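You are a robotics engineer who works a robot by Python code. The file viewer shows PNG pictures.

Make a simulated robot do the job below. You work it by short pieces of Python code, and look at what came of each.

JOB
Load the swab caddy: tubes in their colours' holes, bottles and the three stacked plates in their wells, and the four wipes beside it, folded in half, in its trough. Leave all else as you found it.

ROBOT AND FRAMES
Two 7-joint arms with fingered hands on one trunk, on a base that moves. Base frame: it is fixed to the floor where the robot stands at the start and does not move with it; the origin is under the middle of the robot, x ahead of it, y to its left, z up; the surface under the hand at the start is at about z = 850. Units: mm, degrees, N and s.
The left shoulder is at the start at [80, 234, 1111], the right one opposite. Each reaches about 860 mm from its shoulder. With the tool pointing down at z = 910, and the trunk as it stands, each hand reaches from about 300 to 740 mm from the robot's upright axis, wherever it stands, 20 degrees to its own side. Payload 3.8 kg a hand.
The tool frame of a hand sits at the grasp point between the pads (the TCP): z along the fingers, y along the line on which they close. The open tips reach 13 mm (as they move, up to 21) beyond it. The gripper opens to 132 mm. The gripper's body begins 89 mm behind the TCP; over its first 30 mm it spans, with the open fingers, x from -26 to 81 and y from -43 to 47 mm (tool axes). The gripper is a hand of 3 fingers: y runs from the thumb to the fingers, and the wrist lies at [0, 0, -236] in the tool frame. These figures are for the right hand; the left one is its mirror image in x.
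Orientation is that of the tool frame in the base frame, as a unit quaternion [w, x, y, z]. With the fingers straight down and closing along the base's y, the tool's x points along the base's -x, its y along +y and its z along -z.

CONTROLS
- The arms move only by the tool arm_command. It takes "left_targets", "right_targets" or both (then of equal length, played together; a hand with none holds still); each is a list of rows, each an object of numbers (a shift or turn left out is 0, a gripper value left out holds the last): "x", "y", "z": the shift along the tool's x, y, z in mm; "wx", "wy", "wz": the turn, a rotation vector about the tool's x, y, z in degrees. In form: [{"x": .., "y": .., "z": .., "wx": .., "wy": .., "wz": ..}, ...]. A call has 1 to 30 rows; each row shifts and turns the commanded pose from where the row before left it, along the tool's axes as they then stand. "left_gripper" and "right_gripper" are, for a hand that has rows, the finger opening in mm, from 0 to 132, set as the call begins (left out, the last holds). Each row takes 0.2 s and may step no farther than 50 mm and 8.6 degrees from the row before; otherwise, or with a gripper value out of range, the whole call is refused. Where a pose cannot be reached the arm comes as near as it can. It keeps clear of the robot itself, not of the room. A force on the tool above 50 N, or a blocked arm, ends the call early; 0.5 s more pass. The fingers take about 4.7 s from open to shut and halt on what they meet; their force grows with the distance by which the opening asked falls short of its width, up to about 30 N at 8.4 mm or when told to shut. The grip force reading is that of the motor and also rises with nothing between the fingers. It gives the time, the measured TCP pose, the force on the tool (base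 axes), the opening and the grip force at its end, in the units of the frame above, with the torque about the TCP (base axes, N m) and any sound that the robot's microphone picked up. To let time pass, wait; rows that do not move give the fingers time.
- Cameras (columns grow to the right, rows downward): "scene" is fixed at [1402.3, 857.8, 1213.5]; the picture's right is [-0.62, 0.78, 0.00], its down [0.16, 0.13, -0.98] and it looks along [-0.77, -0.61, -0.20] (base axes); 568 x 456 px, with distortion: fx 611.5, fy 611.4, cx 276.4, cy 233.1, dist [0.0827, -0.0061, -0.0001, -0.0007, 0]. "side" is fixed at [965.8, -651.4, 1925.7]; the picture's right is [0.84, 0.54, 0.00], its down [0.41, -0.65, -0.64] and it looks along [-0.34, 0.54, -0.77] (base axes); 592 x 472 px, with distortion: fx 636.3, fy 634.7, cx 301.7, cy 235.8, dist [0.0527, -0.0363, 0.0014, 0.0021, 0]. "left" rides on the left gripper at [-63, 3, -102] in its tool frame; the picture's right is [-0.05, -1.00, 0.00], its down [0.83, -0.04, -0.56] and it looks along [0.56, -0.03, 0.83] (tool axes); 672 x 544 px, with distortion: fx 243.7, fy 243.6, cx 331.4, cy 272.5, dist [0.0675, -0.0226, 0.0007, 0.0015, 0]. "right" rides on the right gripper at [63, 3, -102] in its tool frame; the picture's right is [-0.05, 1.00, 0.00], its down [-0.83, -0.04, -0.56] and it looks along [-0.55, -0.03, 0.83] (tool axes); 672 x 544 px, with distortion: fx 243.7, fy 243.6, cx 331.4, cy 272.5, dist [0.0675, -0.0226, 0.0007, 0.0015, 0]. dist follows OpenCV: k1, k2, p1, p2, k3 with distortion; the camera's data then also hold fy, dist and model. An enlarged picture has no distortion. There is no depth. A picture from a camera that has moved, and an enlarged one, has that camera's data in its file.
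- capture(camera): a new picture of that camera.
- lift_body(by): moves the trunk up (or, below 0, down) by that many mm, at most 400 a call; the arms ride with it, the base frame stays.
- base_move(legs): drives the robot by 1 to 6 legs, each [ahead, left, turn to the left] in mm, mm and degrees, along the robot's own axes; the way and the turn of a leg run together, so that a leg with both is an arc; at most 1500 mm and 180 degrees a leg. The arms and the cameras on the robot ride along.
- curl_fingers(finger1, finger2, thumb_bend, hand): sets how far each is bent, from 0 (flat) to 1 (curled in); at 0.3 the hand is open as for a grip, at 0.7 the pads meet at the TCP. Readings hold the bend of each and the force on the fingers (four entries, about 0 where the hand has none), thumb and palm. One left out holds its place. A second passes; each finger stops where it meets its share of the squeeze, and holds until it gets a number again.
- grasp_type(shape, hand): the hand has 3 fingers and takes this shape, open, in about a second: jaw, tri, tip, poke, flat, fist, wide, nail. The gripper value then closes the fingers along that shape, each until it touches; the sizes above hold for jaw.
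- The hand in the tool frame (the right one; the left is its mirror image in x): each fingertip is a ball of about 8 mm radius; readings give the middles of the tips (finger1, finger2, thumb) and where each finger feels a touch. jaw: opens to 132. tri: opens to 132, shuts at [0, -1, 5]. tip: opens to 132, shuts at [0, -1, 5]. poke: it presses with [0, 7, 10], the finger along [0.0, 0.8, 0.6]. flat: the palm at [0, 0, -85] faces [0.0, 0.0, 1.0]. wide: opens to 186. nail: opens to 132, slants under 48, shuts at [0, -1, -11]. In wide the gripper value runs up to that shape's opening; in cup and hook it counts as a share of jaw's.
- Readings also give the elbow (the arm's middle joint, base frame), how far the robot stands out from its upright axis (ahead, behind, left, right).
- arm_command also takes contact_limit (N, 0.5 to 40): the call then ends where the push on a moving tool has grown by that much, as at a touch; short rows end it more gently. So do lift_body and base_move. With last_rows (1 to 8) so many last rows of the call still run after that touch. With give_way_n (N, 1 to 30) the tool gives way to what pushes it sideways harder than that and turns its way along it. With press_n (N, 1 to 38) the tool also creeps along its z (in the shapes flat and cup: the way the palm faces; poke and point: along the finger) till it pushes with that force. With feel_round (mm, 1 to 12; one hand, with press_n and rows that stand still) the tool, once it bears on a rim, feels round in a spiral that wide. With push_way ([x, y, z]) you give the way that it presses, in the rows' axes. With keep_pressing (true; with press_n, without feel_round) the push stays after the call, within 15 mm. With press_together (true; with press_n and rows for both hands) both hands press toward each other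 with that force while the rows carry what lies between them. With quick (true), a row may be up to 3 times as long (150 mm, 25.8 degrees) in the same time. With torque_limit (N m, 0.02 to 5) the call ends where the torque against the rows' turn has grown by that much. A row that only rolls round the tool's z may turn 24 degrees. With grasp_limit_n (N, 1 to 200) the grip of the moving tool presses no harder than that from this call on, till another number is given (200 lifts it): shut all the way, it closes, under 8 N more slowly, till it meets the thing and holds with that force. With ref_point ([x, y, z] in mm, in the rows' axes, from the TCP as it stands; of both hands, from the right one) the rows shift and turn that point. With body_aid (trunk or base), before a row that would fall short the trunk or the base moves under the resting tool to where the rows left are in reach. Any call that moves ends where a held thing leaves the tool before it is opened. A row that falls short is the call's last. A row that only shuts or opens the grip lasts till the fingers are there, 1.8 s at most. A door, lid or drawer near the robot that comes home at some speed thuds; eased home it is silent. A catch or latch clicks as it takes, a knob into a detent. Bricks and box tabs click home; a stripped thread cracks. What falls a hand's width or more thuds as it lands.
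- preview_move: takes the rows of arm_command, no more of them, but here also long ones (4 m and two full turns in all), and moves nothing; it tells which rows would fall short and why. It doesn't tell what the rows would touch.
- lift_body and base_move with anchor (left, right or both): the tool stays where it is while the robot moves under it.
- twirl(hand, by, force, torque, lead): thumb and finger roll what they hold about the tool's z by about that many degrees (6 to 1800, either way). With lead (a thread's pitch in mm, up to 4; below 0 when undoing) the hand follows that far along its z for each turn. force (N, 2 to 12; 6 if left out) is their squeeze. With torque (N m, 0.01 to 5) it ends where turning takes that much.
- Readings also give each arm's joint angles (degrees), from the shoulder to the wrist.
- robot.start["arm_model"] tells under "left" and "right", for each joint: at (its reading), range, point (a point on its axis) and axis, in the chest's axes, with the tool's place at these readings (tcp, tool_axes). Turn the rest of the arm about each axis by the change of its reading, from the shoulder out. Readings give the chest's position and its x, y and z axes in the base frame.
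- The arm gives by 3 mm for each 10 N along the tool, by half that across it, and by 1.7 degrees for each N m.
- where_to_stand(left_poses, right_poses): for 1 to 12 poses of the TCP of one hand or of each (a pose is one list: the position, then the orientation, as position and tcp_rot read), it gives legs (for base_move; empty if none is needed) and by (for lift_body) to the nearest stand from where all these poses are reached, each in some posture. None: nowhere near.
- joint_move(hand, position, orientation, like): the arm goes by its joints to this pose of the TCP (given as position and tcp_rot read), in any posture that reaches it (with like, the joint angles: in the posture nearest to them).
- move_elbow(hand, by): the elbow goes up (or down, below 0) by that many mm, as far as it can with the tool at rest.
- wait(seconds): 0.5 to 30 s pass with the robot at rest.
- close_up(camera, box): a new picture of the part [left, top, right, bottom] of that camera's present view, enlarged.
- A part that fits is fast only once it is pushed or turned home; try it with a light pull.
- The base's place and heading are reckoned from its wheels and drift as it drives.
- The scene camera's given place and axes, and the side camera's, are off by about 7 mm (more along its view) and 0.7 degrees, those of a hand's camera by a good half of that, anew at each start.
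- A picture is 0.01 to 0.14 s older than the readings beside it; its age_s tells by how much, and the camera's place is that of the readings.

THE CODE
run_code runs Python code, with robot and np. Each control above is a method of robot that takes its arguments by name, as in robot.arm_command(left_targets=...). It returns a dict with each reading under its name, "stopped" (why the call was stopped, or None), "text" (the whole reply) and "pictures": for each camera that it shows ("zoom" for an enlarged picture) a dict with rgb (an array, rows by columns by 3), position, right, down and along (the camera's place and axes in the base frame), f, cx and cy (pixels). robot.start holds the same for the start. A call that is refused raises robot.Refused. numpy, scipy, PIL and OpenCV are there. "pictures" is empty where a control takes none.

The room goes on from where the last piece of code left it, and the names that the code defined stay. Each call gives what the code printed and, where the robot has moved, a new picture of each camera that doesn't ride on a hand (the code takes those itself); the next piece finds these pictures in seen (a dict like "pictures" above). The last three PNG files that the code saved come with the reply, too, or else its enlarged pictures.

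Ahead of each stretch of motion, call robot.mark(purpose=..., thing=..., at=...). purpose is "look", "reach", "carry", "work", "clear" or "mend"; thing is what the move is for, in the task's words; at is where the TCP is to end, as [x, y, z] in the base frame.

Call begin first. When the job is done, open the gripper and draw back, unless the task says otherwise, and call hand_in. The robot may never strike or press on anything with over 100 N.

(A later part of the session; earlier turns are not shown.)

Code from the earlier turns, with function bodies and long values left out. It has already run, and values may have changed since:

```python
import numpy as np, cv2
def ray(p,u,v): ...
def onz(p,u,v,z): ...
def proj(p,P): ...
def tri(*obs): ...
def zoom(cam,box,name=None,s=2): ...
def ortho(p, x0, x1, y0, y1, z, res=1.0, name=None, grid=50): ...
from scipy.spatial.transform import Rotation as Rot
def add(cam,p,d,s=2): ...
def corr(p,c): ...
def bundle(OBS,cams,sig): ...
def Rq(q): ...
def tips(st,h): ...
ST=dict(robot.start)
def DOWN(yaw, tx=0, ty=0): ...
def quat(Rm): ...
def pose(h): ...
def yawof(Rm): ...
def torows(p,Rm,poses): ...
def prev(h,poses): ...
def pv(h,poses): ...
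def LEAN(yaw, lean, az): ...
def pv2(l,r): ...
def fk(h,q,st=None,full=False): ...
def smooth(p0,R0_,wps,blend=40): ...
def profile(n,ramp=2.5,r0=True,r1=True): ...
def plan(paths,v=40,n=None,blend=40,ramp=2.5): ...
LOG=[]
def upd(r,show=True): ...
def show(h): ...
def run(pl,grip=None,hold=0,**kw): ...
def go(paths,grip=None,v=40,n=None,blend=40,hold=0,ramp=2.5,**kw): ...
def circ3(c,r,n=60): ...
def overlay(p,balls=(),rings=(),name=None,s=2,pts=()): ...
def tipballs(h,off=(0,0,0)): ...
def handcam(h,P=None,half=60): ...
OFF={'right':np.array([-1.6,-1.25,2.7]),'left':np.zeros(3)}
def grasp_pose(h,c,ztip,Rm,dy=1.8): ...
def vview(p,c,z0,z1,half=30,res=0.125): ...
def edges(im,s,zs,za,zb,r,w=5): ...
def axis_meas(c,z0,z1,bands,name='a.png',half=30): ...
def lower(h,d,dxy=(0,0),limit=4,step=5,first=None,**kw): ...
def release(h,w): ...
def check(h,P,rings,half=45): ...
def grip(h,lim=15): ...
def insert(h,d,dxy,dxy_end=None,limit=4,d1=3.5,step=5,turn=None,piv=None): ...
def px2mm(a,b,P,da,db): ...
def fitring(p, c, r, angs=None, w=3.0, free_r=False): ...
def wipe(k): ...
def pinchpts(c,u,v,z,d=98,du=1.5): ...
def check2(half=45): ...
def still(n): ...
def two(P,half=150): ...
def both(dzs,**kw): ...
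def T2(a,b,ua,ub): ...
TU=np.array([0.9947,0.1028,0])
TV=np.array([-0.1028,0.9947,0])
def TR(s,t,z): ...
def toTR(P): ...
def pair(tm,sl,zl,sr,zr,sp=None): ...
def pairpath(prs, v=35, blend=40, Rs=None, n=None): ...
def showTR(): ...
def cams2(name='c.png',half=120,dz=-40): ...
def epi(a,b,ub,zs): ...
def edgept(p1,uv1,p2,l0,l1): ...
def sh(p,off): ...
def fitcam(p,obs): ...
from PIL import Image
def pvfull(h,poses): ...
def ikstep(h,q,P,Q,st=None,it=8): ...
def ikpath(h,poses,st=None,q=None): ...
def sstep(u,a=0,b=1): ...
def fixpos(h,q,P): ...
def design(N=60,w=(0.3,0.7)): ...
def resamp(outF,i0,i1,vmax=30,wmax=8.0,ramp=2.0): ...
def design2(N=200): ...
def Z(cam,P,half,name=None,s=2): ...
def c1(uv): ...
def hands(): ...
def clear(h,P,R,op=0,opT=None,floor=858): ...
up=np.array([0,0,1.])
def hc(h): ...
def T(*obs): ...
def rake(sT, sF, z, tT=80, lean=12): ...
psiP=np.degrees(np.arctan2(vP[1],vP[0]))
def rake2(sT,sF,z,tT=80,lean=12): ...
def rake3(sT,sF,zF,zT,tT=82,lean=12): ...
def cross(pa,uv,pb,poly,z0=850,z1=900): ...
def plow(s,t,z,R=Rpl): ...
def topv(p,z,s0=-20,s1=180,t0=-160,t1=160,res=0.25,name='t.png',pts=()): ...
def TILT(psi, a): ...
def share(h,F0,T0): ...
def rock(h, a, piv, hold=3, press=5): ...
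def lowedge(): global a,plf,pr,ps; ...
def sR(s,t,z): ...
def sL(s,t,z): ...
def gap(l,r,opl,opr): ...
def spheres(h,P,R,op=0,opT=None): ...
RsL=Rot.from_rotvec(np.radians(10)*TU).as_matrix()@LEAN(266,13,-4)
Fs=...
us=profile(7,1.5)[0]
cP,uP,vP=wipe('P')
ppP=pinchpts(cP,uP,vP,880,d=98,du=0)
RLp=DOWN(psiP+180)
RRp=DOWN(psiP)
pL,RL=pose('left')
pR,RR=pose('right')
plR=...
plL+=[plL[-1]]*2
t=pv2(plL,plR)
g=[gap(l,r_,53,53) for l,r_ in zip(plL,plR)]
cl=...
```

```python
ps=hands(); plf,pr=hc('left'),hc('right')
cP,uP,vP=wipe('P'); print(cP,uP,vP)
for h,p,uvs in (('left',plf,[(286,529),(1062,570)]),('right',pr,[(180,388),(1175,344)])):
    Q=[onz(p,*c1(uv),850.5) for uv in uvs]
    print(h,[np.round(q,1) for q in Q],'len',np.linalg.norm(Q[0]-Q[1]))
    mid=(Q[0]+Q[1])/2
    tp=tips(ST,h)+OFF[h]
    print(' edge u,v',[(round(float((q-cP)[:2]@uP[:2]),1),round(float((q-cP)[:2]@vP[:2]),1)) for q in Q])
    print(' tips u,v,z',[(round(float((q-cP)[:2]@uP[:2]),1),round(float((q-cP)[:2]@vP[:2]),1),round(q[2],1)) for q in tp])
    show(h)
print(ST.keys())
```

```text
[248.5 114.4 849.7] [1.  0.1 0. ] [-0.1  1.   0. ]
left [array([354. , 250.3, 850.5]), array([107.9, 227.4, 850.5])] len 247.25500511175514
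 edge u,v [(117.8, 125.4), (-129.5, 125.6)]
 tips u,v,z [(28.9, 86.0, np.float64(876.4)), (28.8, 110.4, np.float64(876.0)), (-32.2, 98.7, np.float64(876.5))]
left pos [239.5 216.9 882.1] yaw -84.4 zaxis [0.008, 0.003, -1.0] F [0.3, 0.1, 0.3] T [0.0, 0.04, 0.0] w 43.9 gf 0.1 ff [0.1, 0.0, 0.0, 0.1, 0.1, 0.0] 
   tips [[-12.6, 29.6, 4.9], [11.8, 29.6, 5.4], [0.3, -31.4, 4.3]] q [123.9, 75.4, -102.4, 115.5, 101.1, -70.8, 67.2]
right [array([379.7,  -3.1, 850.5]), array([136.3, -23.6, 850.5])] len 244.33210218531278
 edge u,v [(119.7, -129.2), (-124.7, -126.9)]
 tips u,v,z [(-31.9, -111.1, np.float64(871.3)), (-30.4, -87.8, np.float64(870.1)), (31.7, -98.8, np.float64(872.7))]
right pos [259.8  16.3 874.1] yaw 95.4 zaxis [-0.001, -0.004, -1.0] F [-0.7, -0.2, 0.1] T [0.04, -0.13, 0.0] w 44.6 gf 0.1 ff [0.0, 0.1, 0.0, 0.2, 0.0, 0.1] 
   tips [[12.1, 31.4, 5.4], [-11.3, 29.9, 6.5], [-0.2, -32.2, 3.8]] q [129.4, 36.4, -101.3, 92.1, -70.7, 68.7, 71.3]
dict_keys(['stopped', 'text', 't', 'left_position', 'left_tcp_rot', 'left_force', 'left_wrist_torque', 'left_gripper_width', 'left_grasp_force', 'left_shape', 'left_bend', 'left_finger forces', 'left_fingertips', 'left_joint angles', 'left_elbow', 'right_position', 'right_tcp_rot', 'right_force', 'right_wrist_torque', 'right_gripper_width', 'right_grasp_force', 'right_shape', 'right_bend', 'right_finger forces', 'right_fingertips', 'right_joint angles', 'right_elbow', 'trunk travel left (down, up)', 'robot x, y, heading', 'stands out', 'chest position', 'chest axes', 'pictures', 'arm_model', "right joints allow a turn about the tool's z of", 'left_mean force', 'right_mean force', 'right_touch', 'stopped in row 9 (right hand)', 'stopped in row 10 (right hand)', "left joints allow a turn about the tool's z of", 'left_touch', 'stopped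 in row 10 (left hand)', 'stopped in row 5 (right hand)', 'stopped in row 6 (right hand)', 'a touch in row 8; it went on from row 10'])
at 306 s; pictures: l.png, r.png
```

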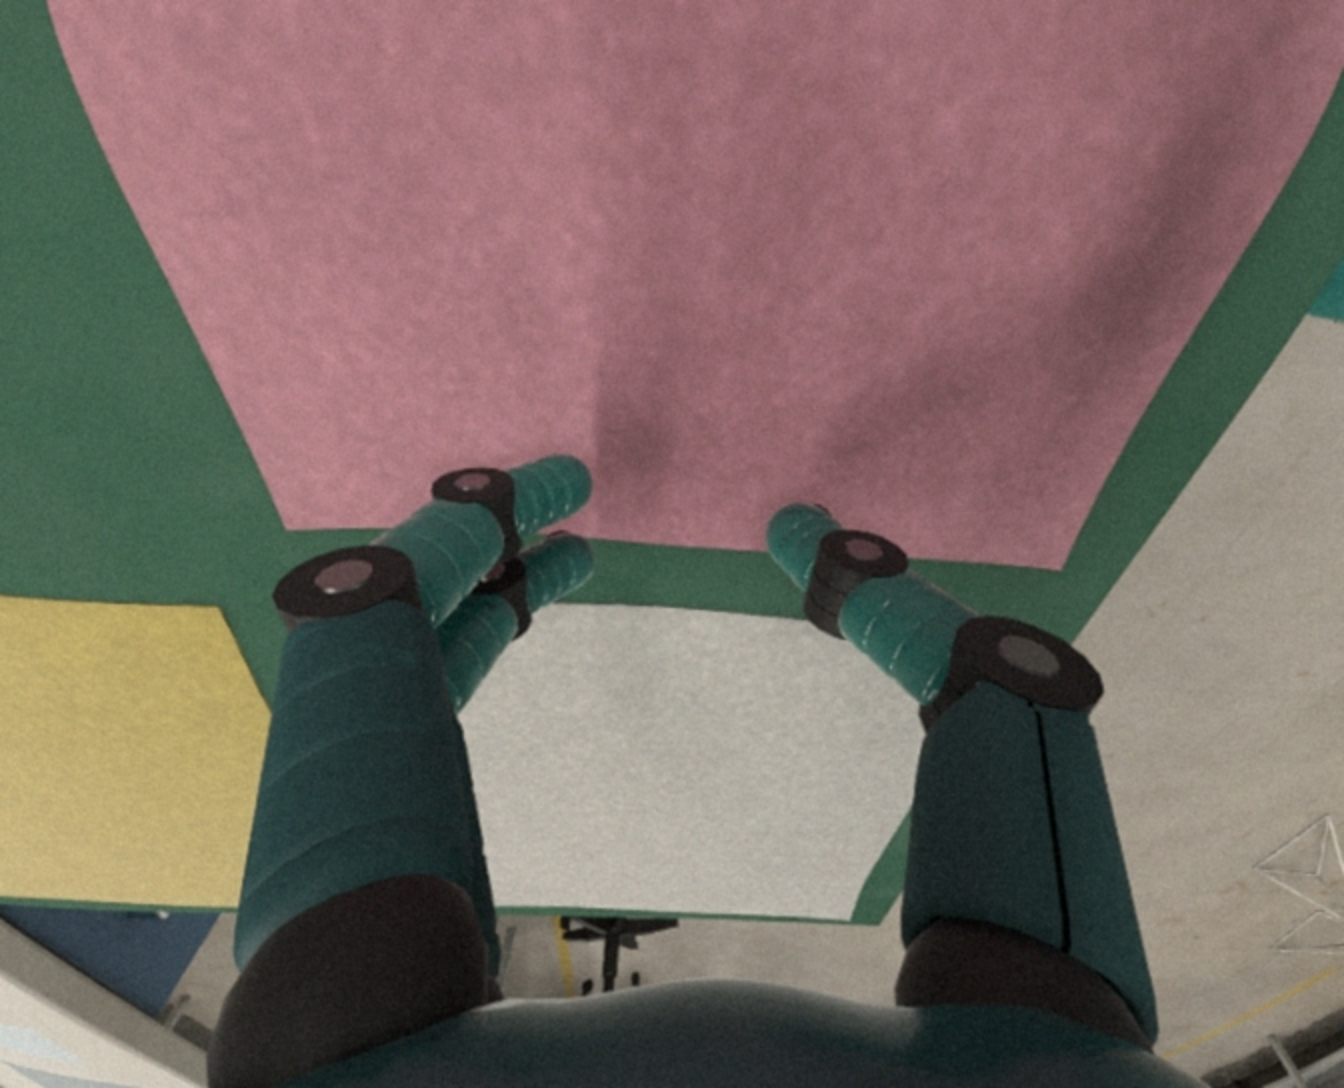

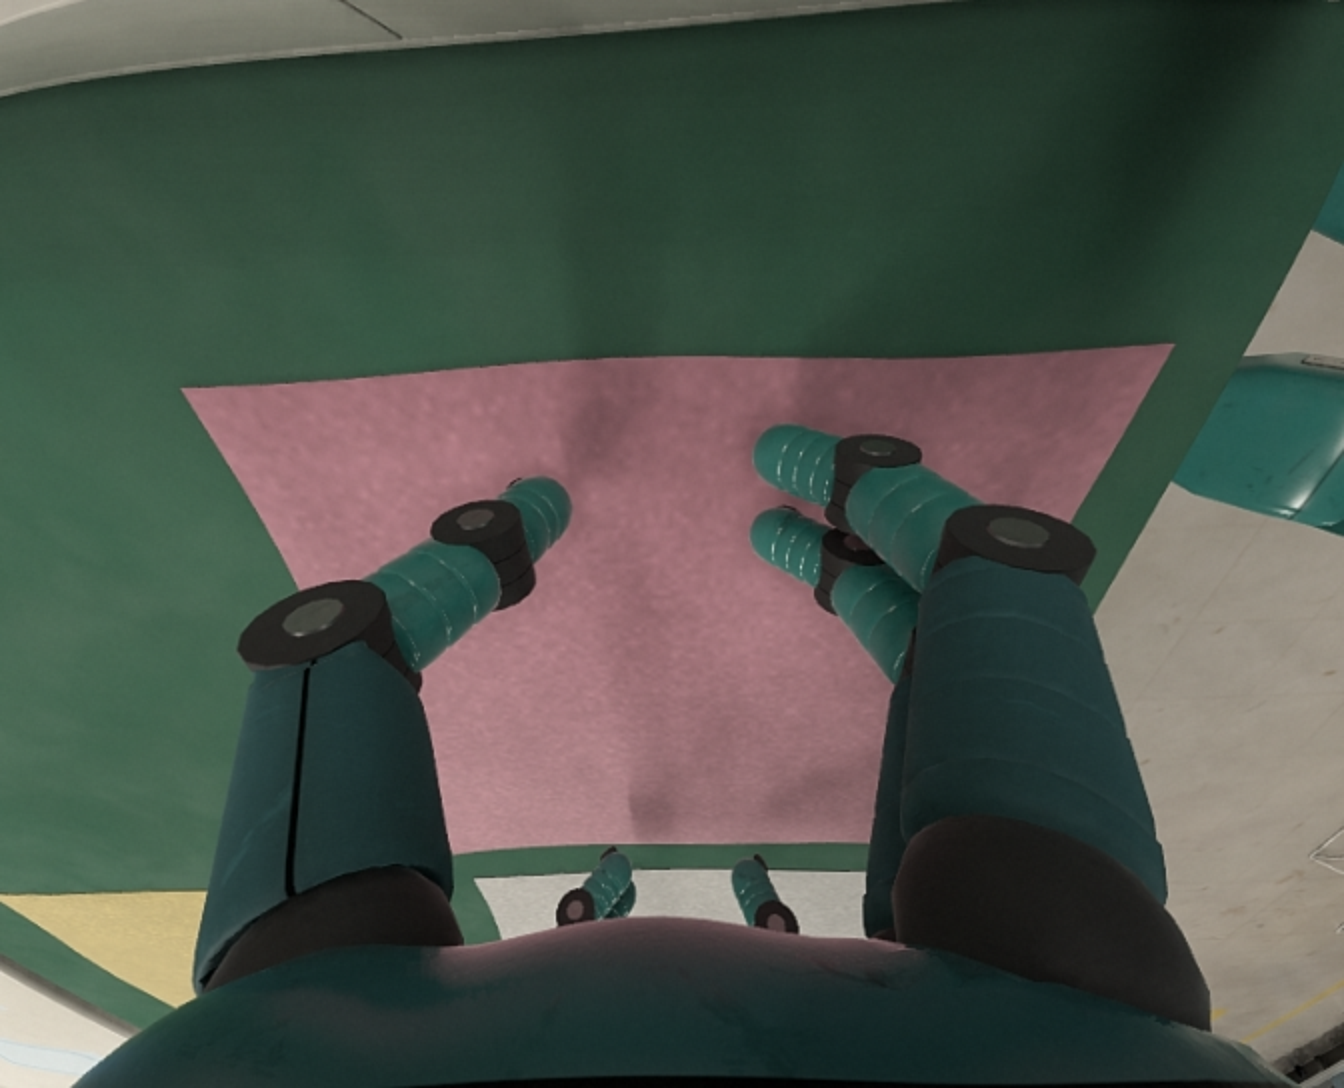

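View /tmp/does_not_matter

```text
The path /tmp/does_not_matter does not exist. Please provide a valid path.
```

```python
for h,p in (('left',plf),('right',pr)):
    tp=tips(ST,h)+OFF[h]
    uv=[np.array(proj(p,q)) for q in tp]
    print(h,[np.round((np.ravel(u)+.5)*2-.5,0) for u in uv])
    im=Image.fromarray(p['rgb']).resize((672*4,544*4),Image.BICUBIC); d=ImageDraw.Draw(im)
    for q,u in zip(tp,uv):
        u=(np.ravel(u)[:2]+.5)*4-.5; r=8*p['f']*4/np.dot(q-p['position'],p['along'])
        d.ellipse([u[0]-r,u[1]-r,u[0]+r,u[1]+r],outline='red')
    im.crop((900,750,1850,1300)).save(h[0]+'.png')
```

```text
left [array([546., 466.]), array([554., 550.]), array([792., 525.])]
Traceback (most recent call last):
  File "code134", line 6, in <module>
    im=Image.fromarray(p['rgb']).resize((672*4,544*4),Image.BICUBIC); d=ImageDraw.Draw(im)
                                                                        ^^^^^^^^^
NameError: name 'ImageDraw' is not defined
at 306 s; pictures: none, as the robot has not moved
```

```python
from PIL import ImageDraw
for h,p in (('left',plf),('right',pr)):
    tp=tips(ST,h)+OFF[h]
    uv=[np.array(proj(p,q)) for q in tp]
    print(h,[np.round((np.ravel(u)+.5)*2-.5,0) for u in uv])
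    im=Image.fromarray(p['rgb']).resize((672*4,544*4),Image.BICUBIC); d=ImageDraw.Draw(im)
    for q,u in zip(tp,uv):
        u=(np.ravel(u)[:2]+.5)*4-.5; r=8*p['f']*4/np.dot(q-p['position'],p['along'])
        d.ellipse([u[0]-r,u[1]-r,u[0]+r,u[1]+r],outline='red')
    im.crop((900,750,1850,1300)).save(h[0]+'.png')
```

```text
left [array([546., 466.]), array([554., 550.]), array([792., 525.])]
right [array([791., 463.]), array([776., 542.]), array([534., 522.])]
at 306 s; pictures: l.png, r.png
```

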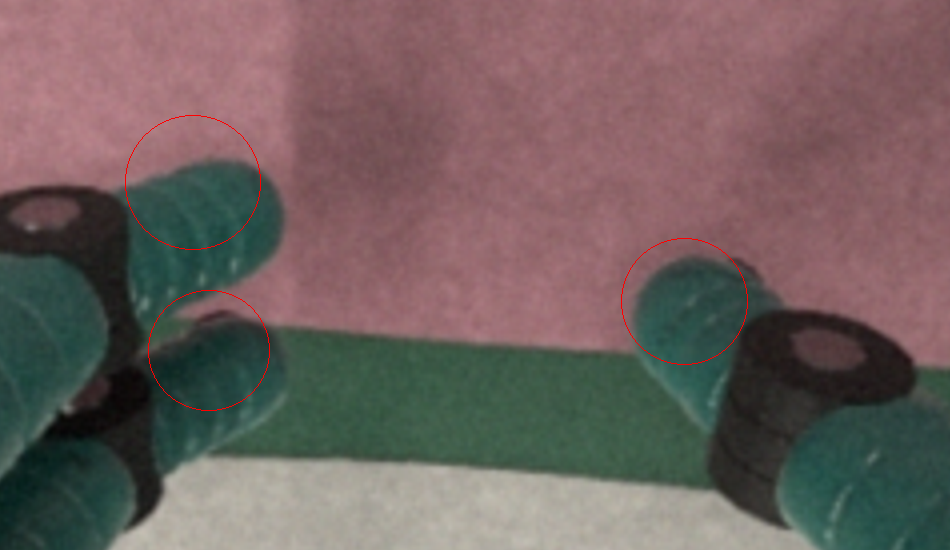

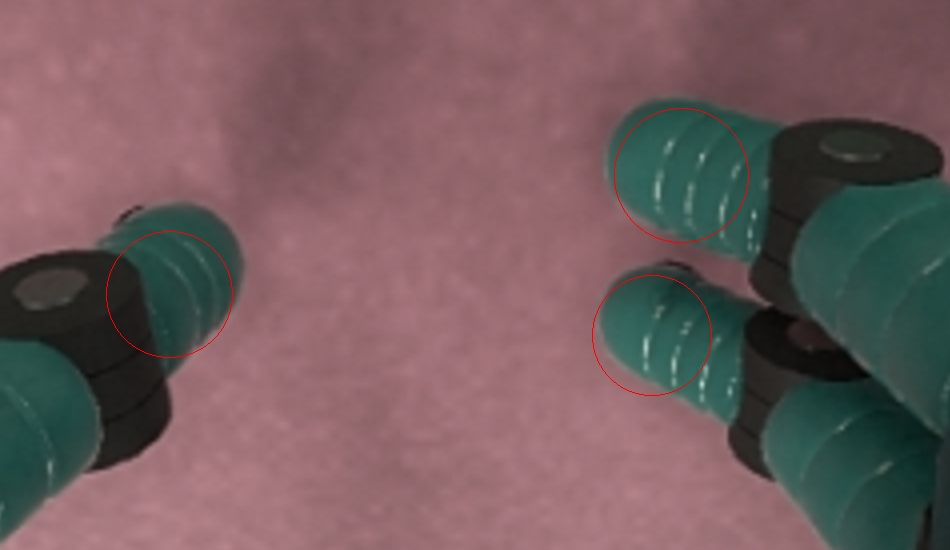

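```python
F0={h:np.array(ST[h+'_force'],float) for h in('left','right')}; T0={h:np.array(ST[h+'_wrist_torque'],float) for h in('left','right')}
tg={'left':pose('left')[0]-2.2*uP,'right':pose('right')[0]-2.2*uP}; tg['left'][2]=867.5; tg['right'][2]=864.5
robot.mark(purpose='reach',thing='pink wipe',at=[float(x) for x in tg['left']])
pl=plan({'left':[(tg['left'],RLp)],'right':[(tg['right'],RRp)]},v=8)
print(len(pl['left']))
r=run(pl)
F0={h:np.array(ST[h+'_force'],float) for h in('left','right')}; T0={h:np.array(ST[h+'_wrist_torque'],float) for h in('left','right')}
r=upd(robot.arm_command(left_targets=still(7),right_targets=still(7),press_n=8))
for h in('left','right'): show(h); share(h,F0[h],T0[h])
```

```text
2
t: 307.1 | stopped: None t 307.1
left pos [237.6 216.8 866.7] yaw -84.4 zaxis [-0.004, 0.004, -1.0] F [0.4, 0.4, 0.1] T [-0.05, 0.05, 0.0] w 43.9 gf 0.1 ff [0.0, 0.0, 0.0, 0.0, 0.0, 0.0] 
   tips [[-12.6, 29.6, 4.9], [11.8, 29.6, 5.4], [0.3, -31.4, 4.3]] q [123.1, 74.4, -104.1, 115.3, 100.4, -69.0, 67.4]
right pos [257.6  16.9 864.7] yaw 95.4 zaxis [-0.001, -0.001, -1.0] F [-1.1, -0.1, -0.1] T [0.03, -0.17, 0.0] w 44.6 gf 0.2 ff [0.1, 0.0, 0.0, 0.0, 0.0, 0.1] 
   tips [[12.1, 31.4, 5.4], [-11.3, 29.9, 6.5], [-0.2, -32.2, 3.8]] q [128.6, 36.0, -101.8, 92.5, -71.5, 67.7, 71.9]
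t: 308.7 | stopped: None t 308.7
left pos [237.7 216.5 863.9] yaw -84.4 zaxis [0.001, 0.004, -1.0] F [0.1, 1.8, 7.2] T [-0.01, -0.09, 0.06] w 45.3 gf 0.0 ff [0.0, 0.1, 0.1, 0.1, 0.0, 0.2] 
   tips [[-12.6, 29.6, 4.9], [11.8, 29.6, 5.4], [-0.2, -30.6, 4.6]] q [122.6, 74.3, -104.0, 115.4, 99.7, -68.6, 67.7]
left F tool [ 1.5 -0.2 -7.1] acts at x,y 1.0 20.4 tips y [29.6, 29.6, -30.6]
right pos [257.3  16.9 860.8] yaw 95.5 zaxis [-0.004, -0.002, -1.0] F [-1.0, -0.8, 6.6] T [-0.01, 0.0, 0.04] w 45.1 gf 0.1 ff [0.0, 0.1, 0.1, 0.1, 0.0, 0.0] 
   tips [[11.5, 29.9, 5.2], [-11.6, 30.3, 5.6], [-0.2, -32.2, 3.8]] q [128.2, 35.8, -101.9, 92.3, -71.8, 67.5, 71.9]
right F tool [ 0.7 -0.  -6.7] acts at x,y 2.1 25.8 tips y [29.9, 30.3, -32.2]
at 309 s; pictures: scene, side
```

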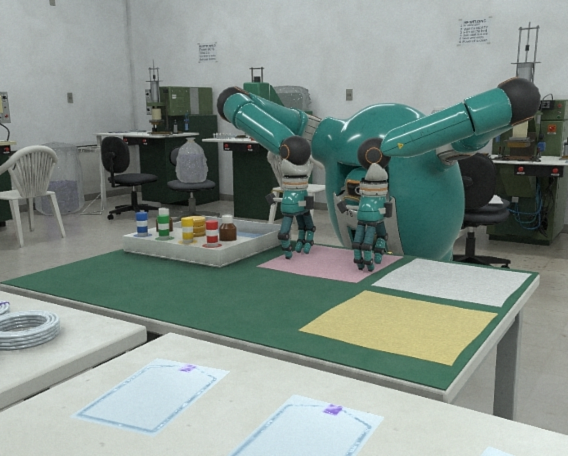

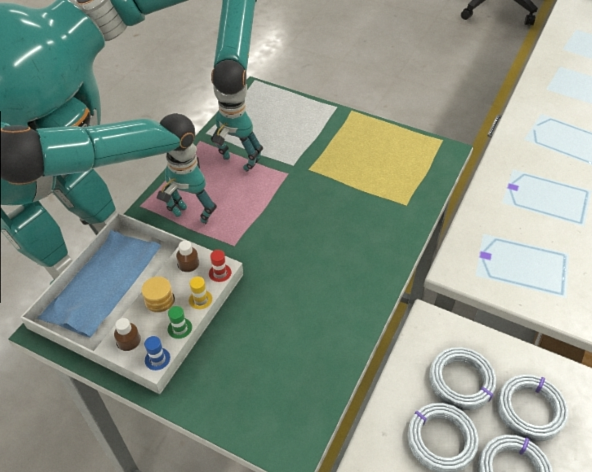

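```python
robot.mark(purpose='work',thing='pink wipe',at=[float(x) for x in pose('left')[0]])
r=upd(robot.arm_command(left_targets=[{'wx':-0.6}]+still(3),right_targets=[{'wx':-0.8}]+still(3),press_n=8))
for h in('left','right'): show(h); share(h,F0[h],T0[h])
```

```text
t: 309.9 | stopped: None t 309.9
left pos [237.6 216.3 863.9] yaw -84.7 zaxis [0.008, 0.003, -1.0] F [0.3, 1.0, 5.7] T [0.01, 0.15, 0.02] w 45.3 gf 0.1 ff [0.1, 0.0, 0.0, 0.0, 0.0, 0.0] 
   tips [[-12.3, 31.5, 5.0], [11.8, 29.6, 5.4], [-0.2, -30.6, 4.6]] q [122.6, 74.4, -104.0, 115.7, 99.2, -68.5, 67.9]
left F tool [ 0.6  0.  -5.6] acts at x,y 10.9 -16.8 tips y [31.5, 29.6, -30.6]
right pos [258.2  16.9 860.9] yaw 95.5 zaxis [-0.008, -0.0, -1.0] F [-1.2, -1.5, 9.0] T [-0.05, -0.2, 0.0] w 44.6 gf 0.1 ff [0.0, 0.0, 0.0, 0.1, 0.1, 0.1] 
   tips [[12.1, 31.2, 4.4], [-11.8, 29.7, 4.9], [-0.2, -31.3, 4.2]] q [127.9, 35.7, -101.7, 91.7, -71.4, 67.8, 71.3]
right F tool [ 1.4  0.3 -9.1] acts at x,y 7.1 -2.9 tips y [31.2, 29.7, -31.3]
at 310 s; pictures: scene, side
```

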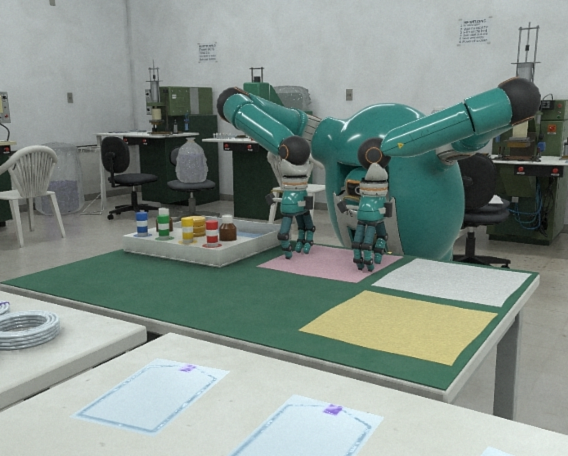

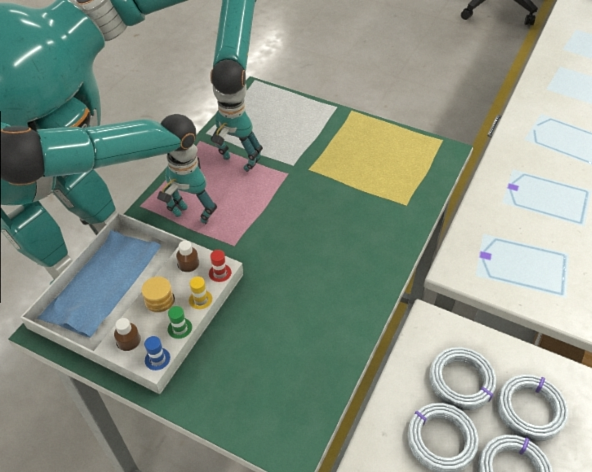

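```python
r=upd(robot.arm_command(left_targets=[{'wx':0.2}]+still(8),right_targets=still(9),left_gripper=0,right_gripper=0,press_n=8,grasp_limit_n=20))
for h in('left','right'): show(h); share(h,F0[h],T0[h])
ps=hands(); a=Z('side',cP,200,'a.png')
```

```text
t: 312.2 | stopped: None t 312.2
left pos [236.6 216.  863.7] yaw -84.7 zaxis [0.001, -0.001, -1.0] F [-2.9, 0.7, 11.8] T [-0.05, 0.29, -0.01] w 23.7 gf 0.1 ff [0.0, 0.1, 0.1, 0.1, 10.0, 0.1] 
   tips [[-11.7, 18.4, 5.1], [12.8, 24.1, 4.6], [0.4, -18.7, 4.3]] q [122.4, 74.4, -103.9, 115.5, 99.7, -68.4, 67.4]
left F tool [  0.6  -3.2 -11.7] acts at x,y 1.2 -16.8 tips y [18.4, 24.1, -18.7]
right pos [256.   18.  858.3] yaw 95.5 zaxis [-0.013, 0.001, -1.0] F [-2.4, 1.6, 4.7] T [0.02, -0.18, 0.03] w 13.3 gf 20.7 ff [0.0, 0.0, 0.1, 0.0, 0.1, 0.1] 
   tips [[11.4, 4.4, 0.4], [-11.8, -1.2, 2.1], [0.4, -11.1, 0.5]] q [127.6, 35.6, -101.7, 91.8, -71.5, 67.5, 71.3]
right F tool [-1.8  1.2 -4.8] acts at x,y 7.3 -5.1 tips y [4.4, -1.2, -11.1]
at 313 s; pictures: scene, side, l.png, r.png, a.png
```

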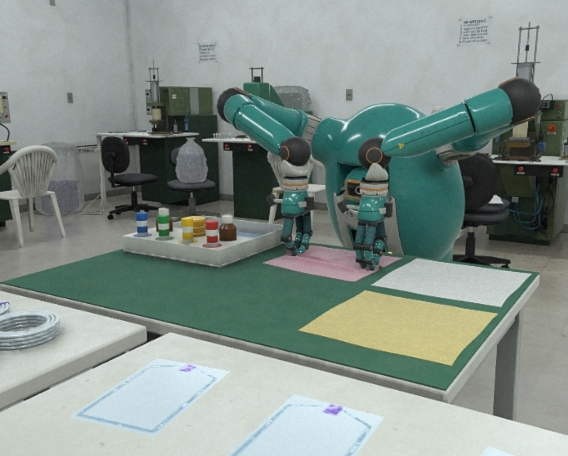

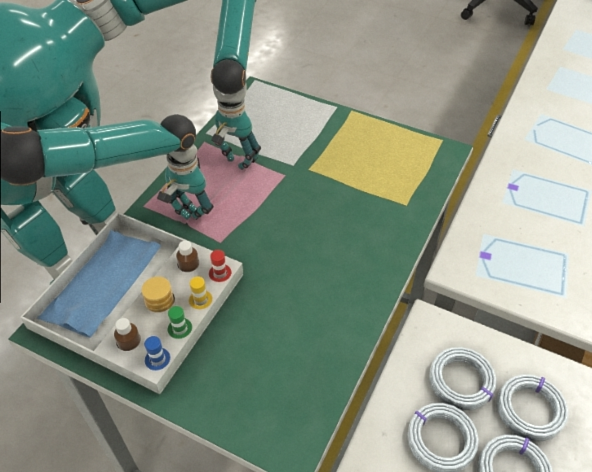

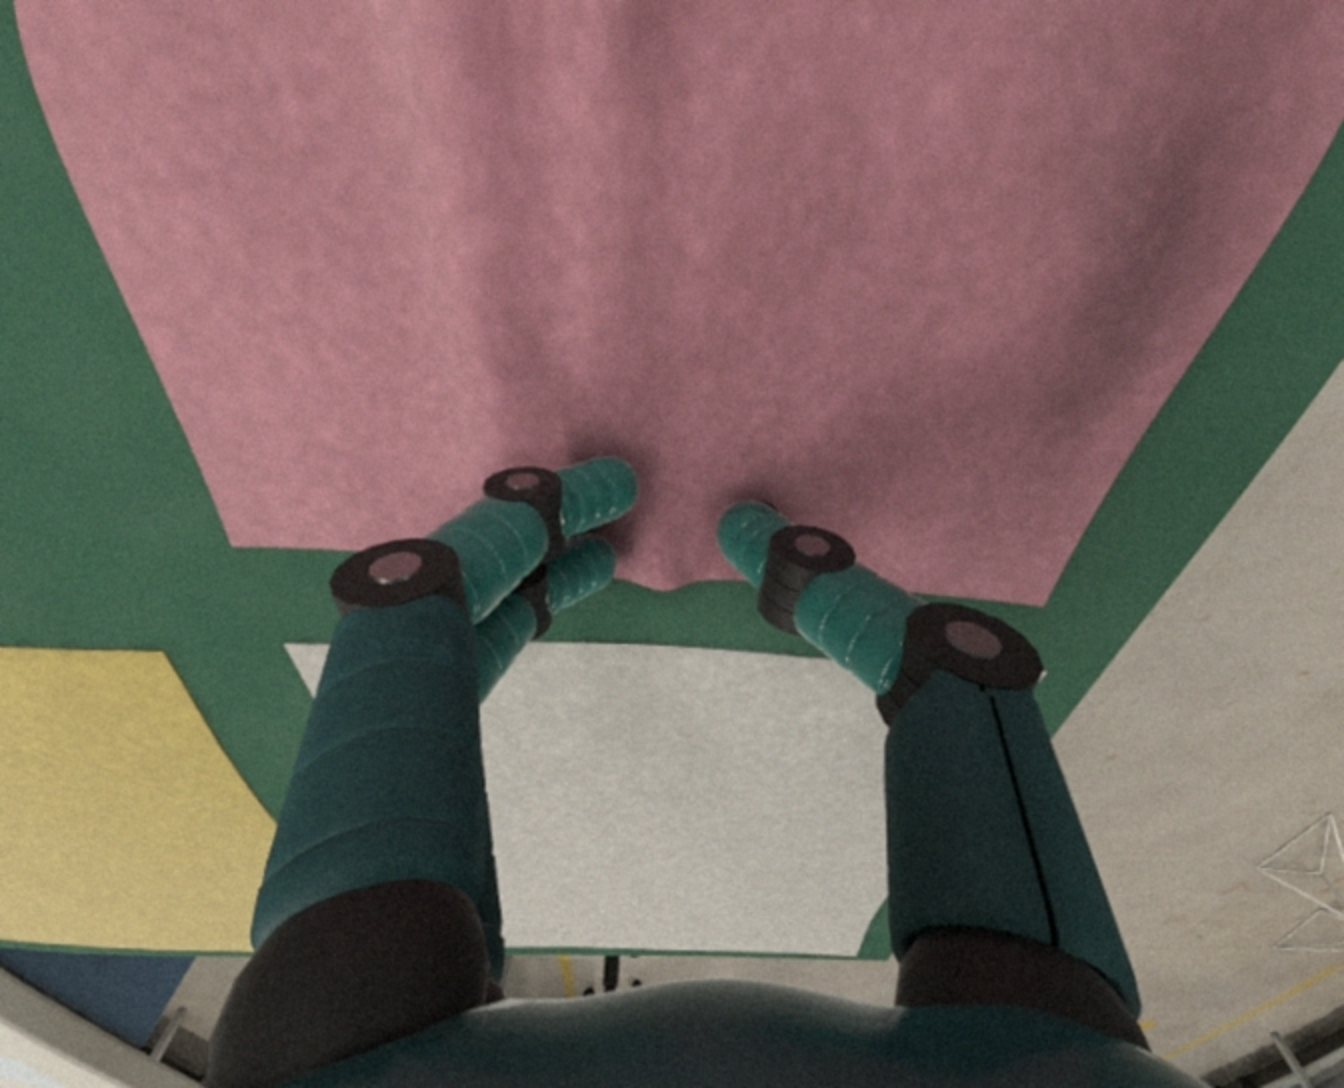

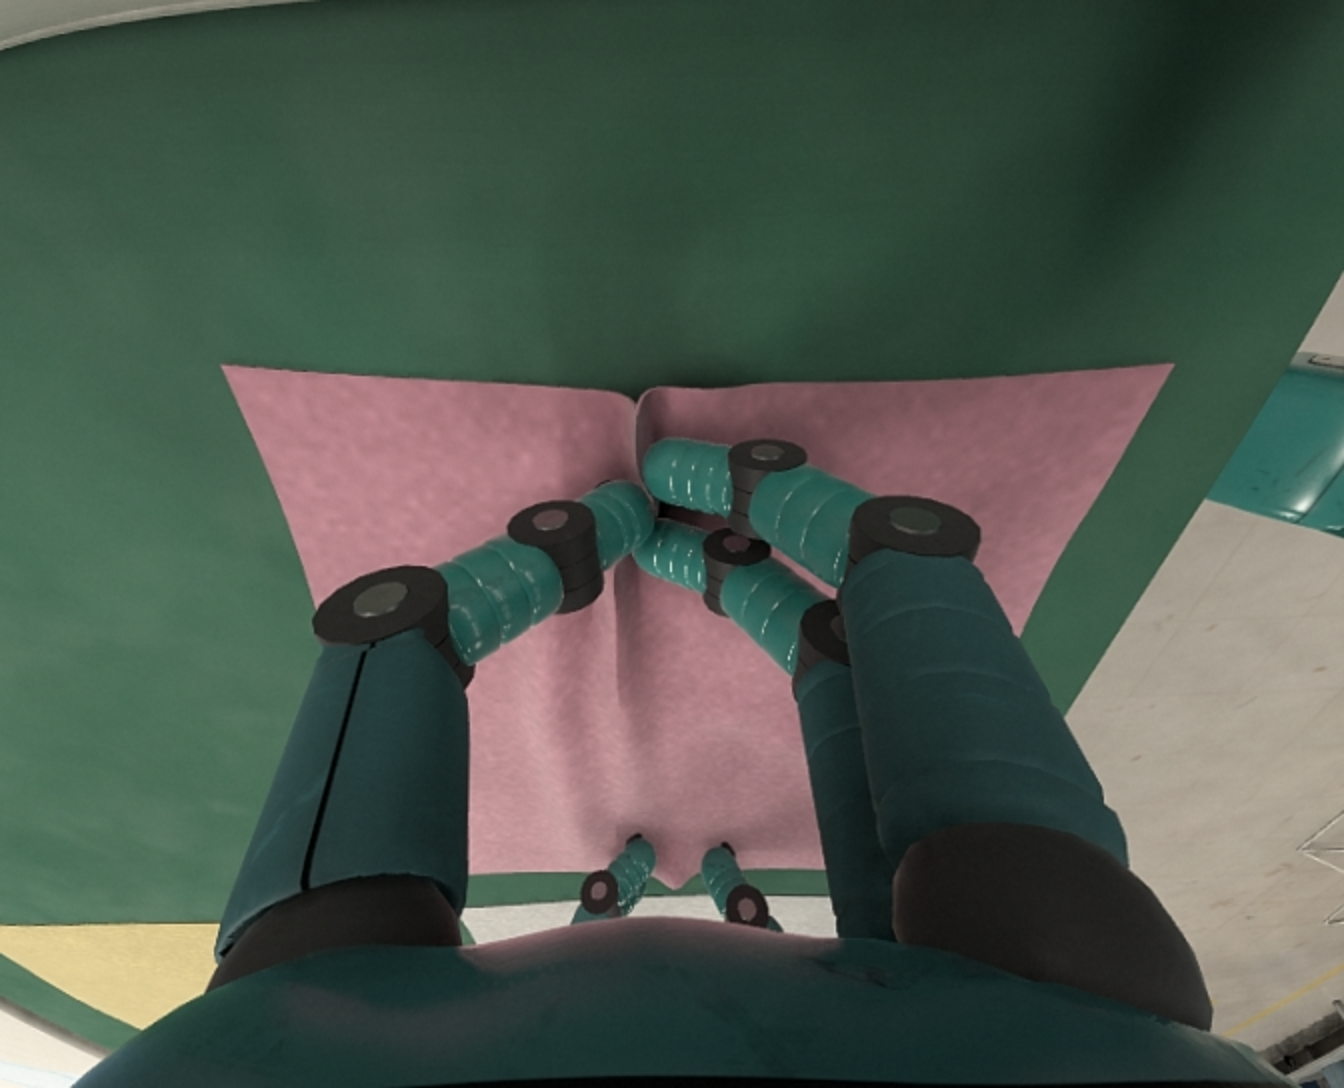

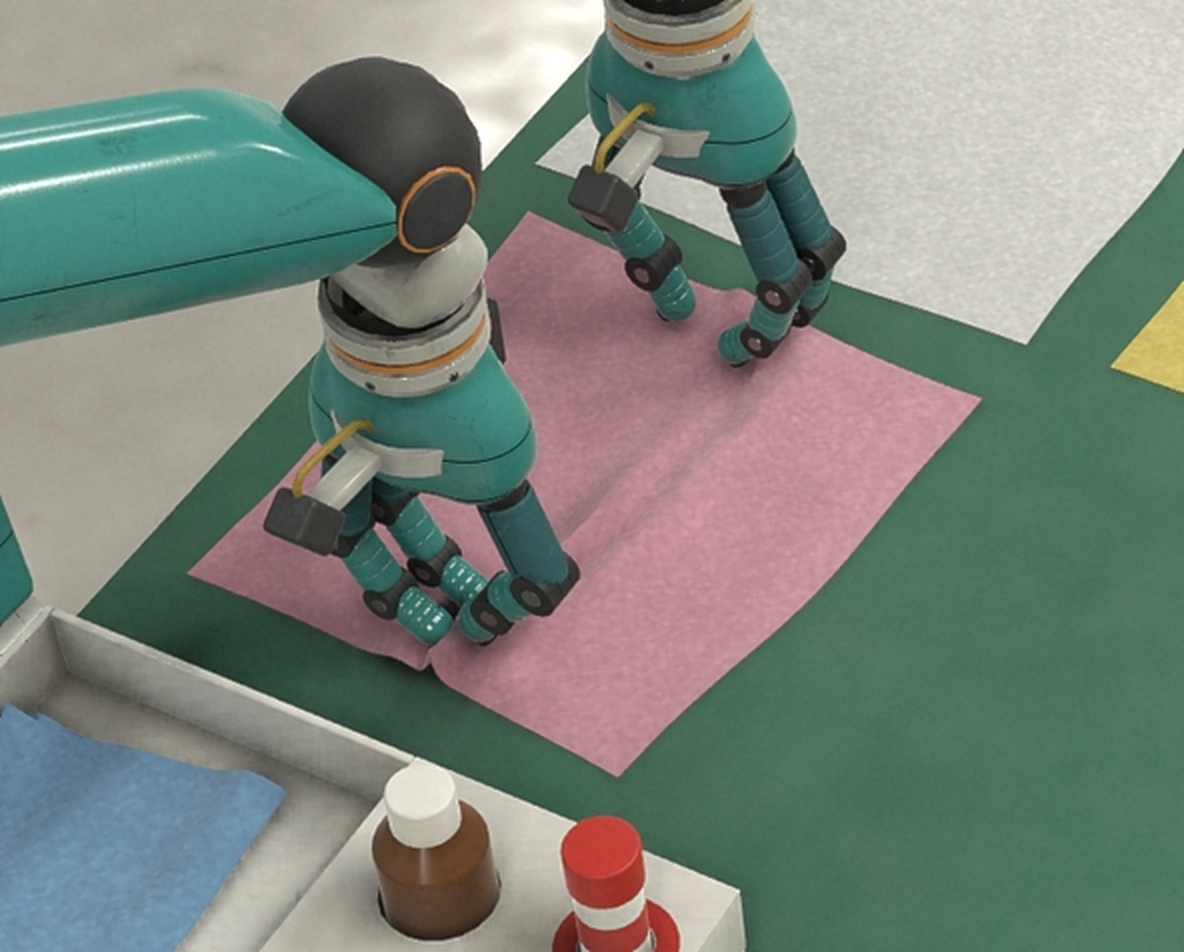

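```python
print(r['text'])
print(LOG[-1].get('left_touch'))
b=Z('side',pose('left')[0],60,'a.png'); c=Z('scene',pose('left')[0],70,'b.png')
z=robot.close_up(camera='left',box=[240,190,440,350])['pictures']['zoom']; Image.fromarray(z['rgb']).save('l.png')
```

```text
t: 312.2
left_position: [236.6, 216.0, 863.7]
left_tcp_rot: [0.001, 0.674, 0.739, 0.0]
left_force: [-2.9, 0.7, 11.8]
left_mean force: [1.83, 1.21, 7.58]
left_wrist_torque: [-0.05, 0.29, -0.01]
left_gripper_width: 23.7
left_grasp_force: 0.1
left_shape: tip
left_bend: [0.64, 0.61, 0.64]
left_finger forces: [0.0, 0.1, 0.1, 0.1, 10.0, 0.1]
left_fingertips: [[-11.7, 18.4, 5.1], [12.8, 24.1, 4.6], [0.4, -18.7, 4.3]]
left_touch: [-, -, [-0.1, -21.2, 13.8]]
left_joint angles: [122.4, 74.4, -103.9, 115.5, 99.7, -68.4, 67.4]
left_elbow: [81.1, 449.1, 1203.8]
right_position: [256.0, 18.0, 858.3]
right_tcp_rot: [0.004, 0.74, -0.672, -0.005]
right_force: [-2.4, 1.6, 4.7]
right_mean force: [-1.65, -0.73, 6.26]
right_wrist_torque: [0.02, -0.18, 0.03]
right_gripper_width: 13.3
right_grasp_force: 20.7
right_shape: tip
right_bend: [0.73, 0.74, 0.65]
right_finger forces: [0.0, 0.0, 0.1, 0.0, 0.1, 0.1]
right_fingertips: [[11.4, 4.4, 0.4], [-11.8, -1.2, 2.1], [0.4, -11.1, 0.5]]
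right_joint angles: [127.6, 35.6, -101.7, 91.8, -71.5, 67.5, 71.3]
right_elbow: [171.0, -247.1, 1200.0]
left joints allow a turn about the tool's z of: [240.0, -100.0]
right joints allow a turn about the tool's z of: [130.0, -240.0]
trunk travel left (down, up): [-401.0, 80.0]
robot x, y, heading: [-221.3, -0.5, 0.4]
stands out: [540.0, 280.0, 520.0, 320.0]
chest position: [-189.5, -0.5, 1102.7]
chest axes: [[0.917, 0.0048, -0.3988], [-0.0052, 1.0, 0.0001], [0.3988, 0.002, 0.917]]
[None, None, [-0.1, -21.2, 13.8]]
at 313 s; pictures: a.png, b.png, l.png
```

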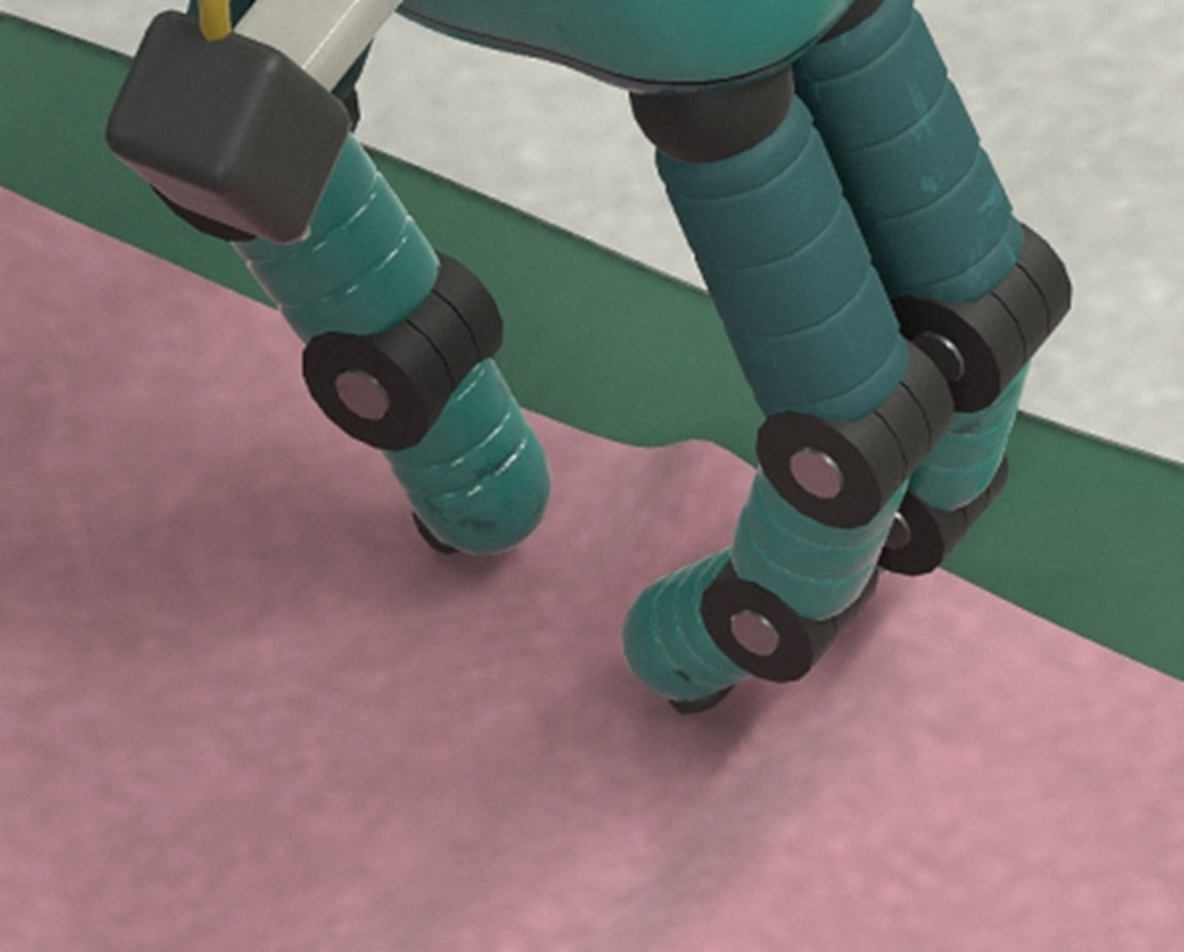

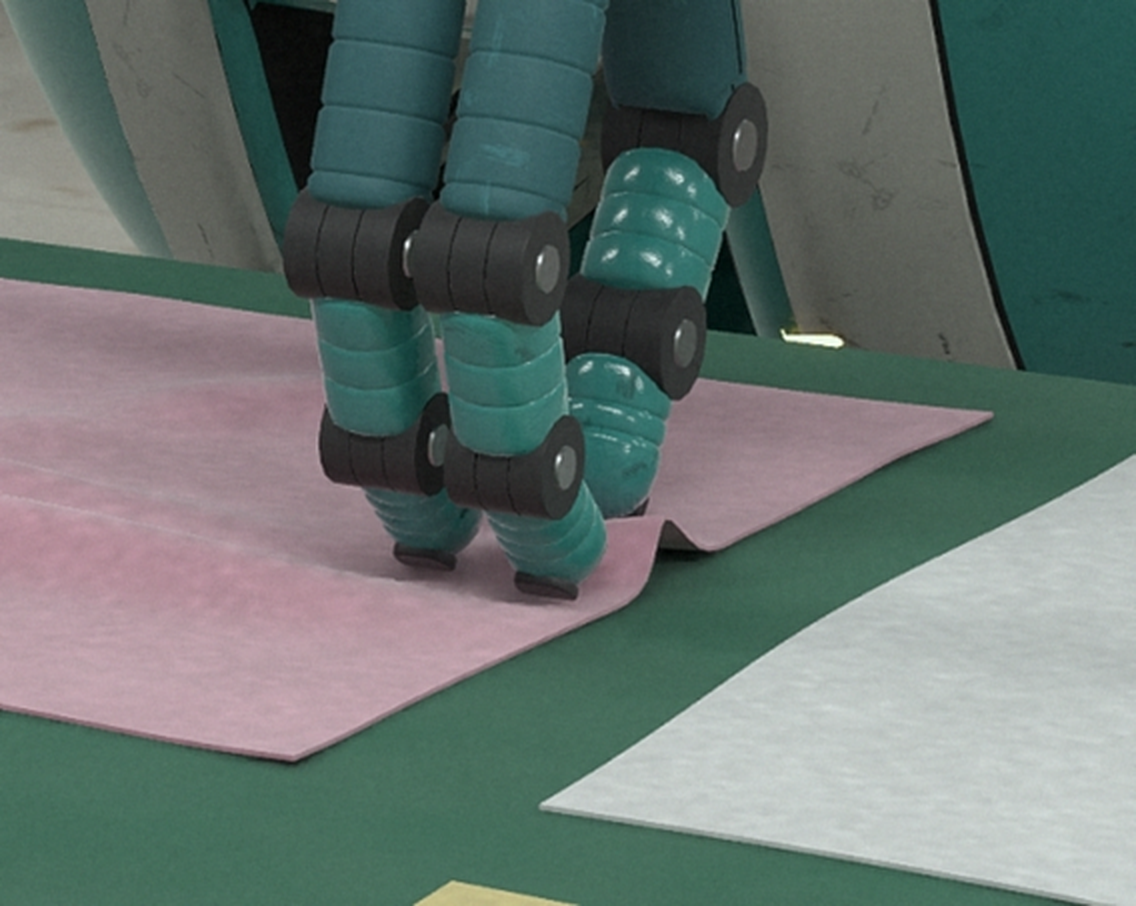

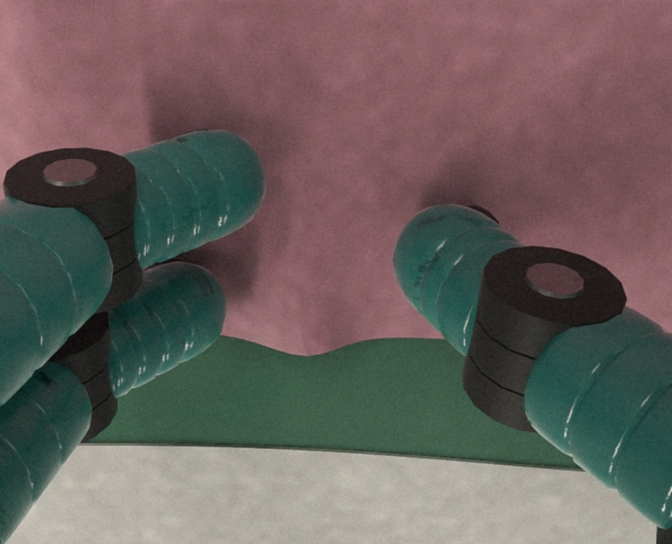

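```python
r=upd(robot.arm_command(left_targets=[{'wx':0.3,'z':-0.8}]+still(6),left_gripper=0,press_n=6,grasp_limit_n=20))
for h in('left','right'): show(h); share(h,F0[h],T0[h])
ps=hands(); c=Z('scene',pose('left')[0],70,'b.png')
```

```text
t: 314.6 | stopped: None t 314.6
left pos [238.9 215.8 862.9] yaw -84.8 zaxis [0.006, -0.003, -1.0] F [2.6, -0.3, 8.3] T [-0.04, -0.01, 0.0] w 5.3 gf 20.0 ff [0.0, 0.1, 0.0, 0.1, 0.1, 0.1] 
   tips [[-12.0, 9.4, 3.3], [12.0, 10.8, 2.9], [0.1, 1.2, -1.4]] q [122.2, 74.4, -103.7, 115.3, 99.4, -68.3, 67.3]
left F tool [-0.9  2.2 -8.2] acts at x,y 2.0 4.0 tips y [9.4, 10.8, 1.2]
right pos [256.6  18.2 859.4] yaw 95.6 zaxis [-0.014, 0.005, -1.0] F [-3.2, 2.4, 6.8] T [0.06, -0.13, 0.04] w 6.4 gf 20.0 ff [0.0, 0.1, 0.1, 0.0, 0.0, 0.1] 
   tips [[12.1, 3.2, 1.3], [-11.8, -1.5, 3.8], [0.8, -10.2, 0.2]] q [127.7, 35.7, -101.6, 91.9, -71.4, 67.5, 71.2]
right F tool [-2.7  1.9 -6.9] acts at x,y 0.3 1.7 tips y [3.2, -1.5, -10.2]
at 315 s; pictures: scene, side, l.png, r.png, b.png
```

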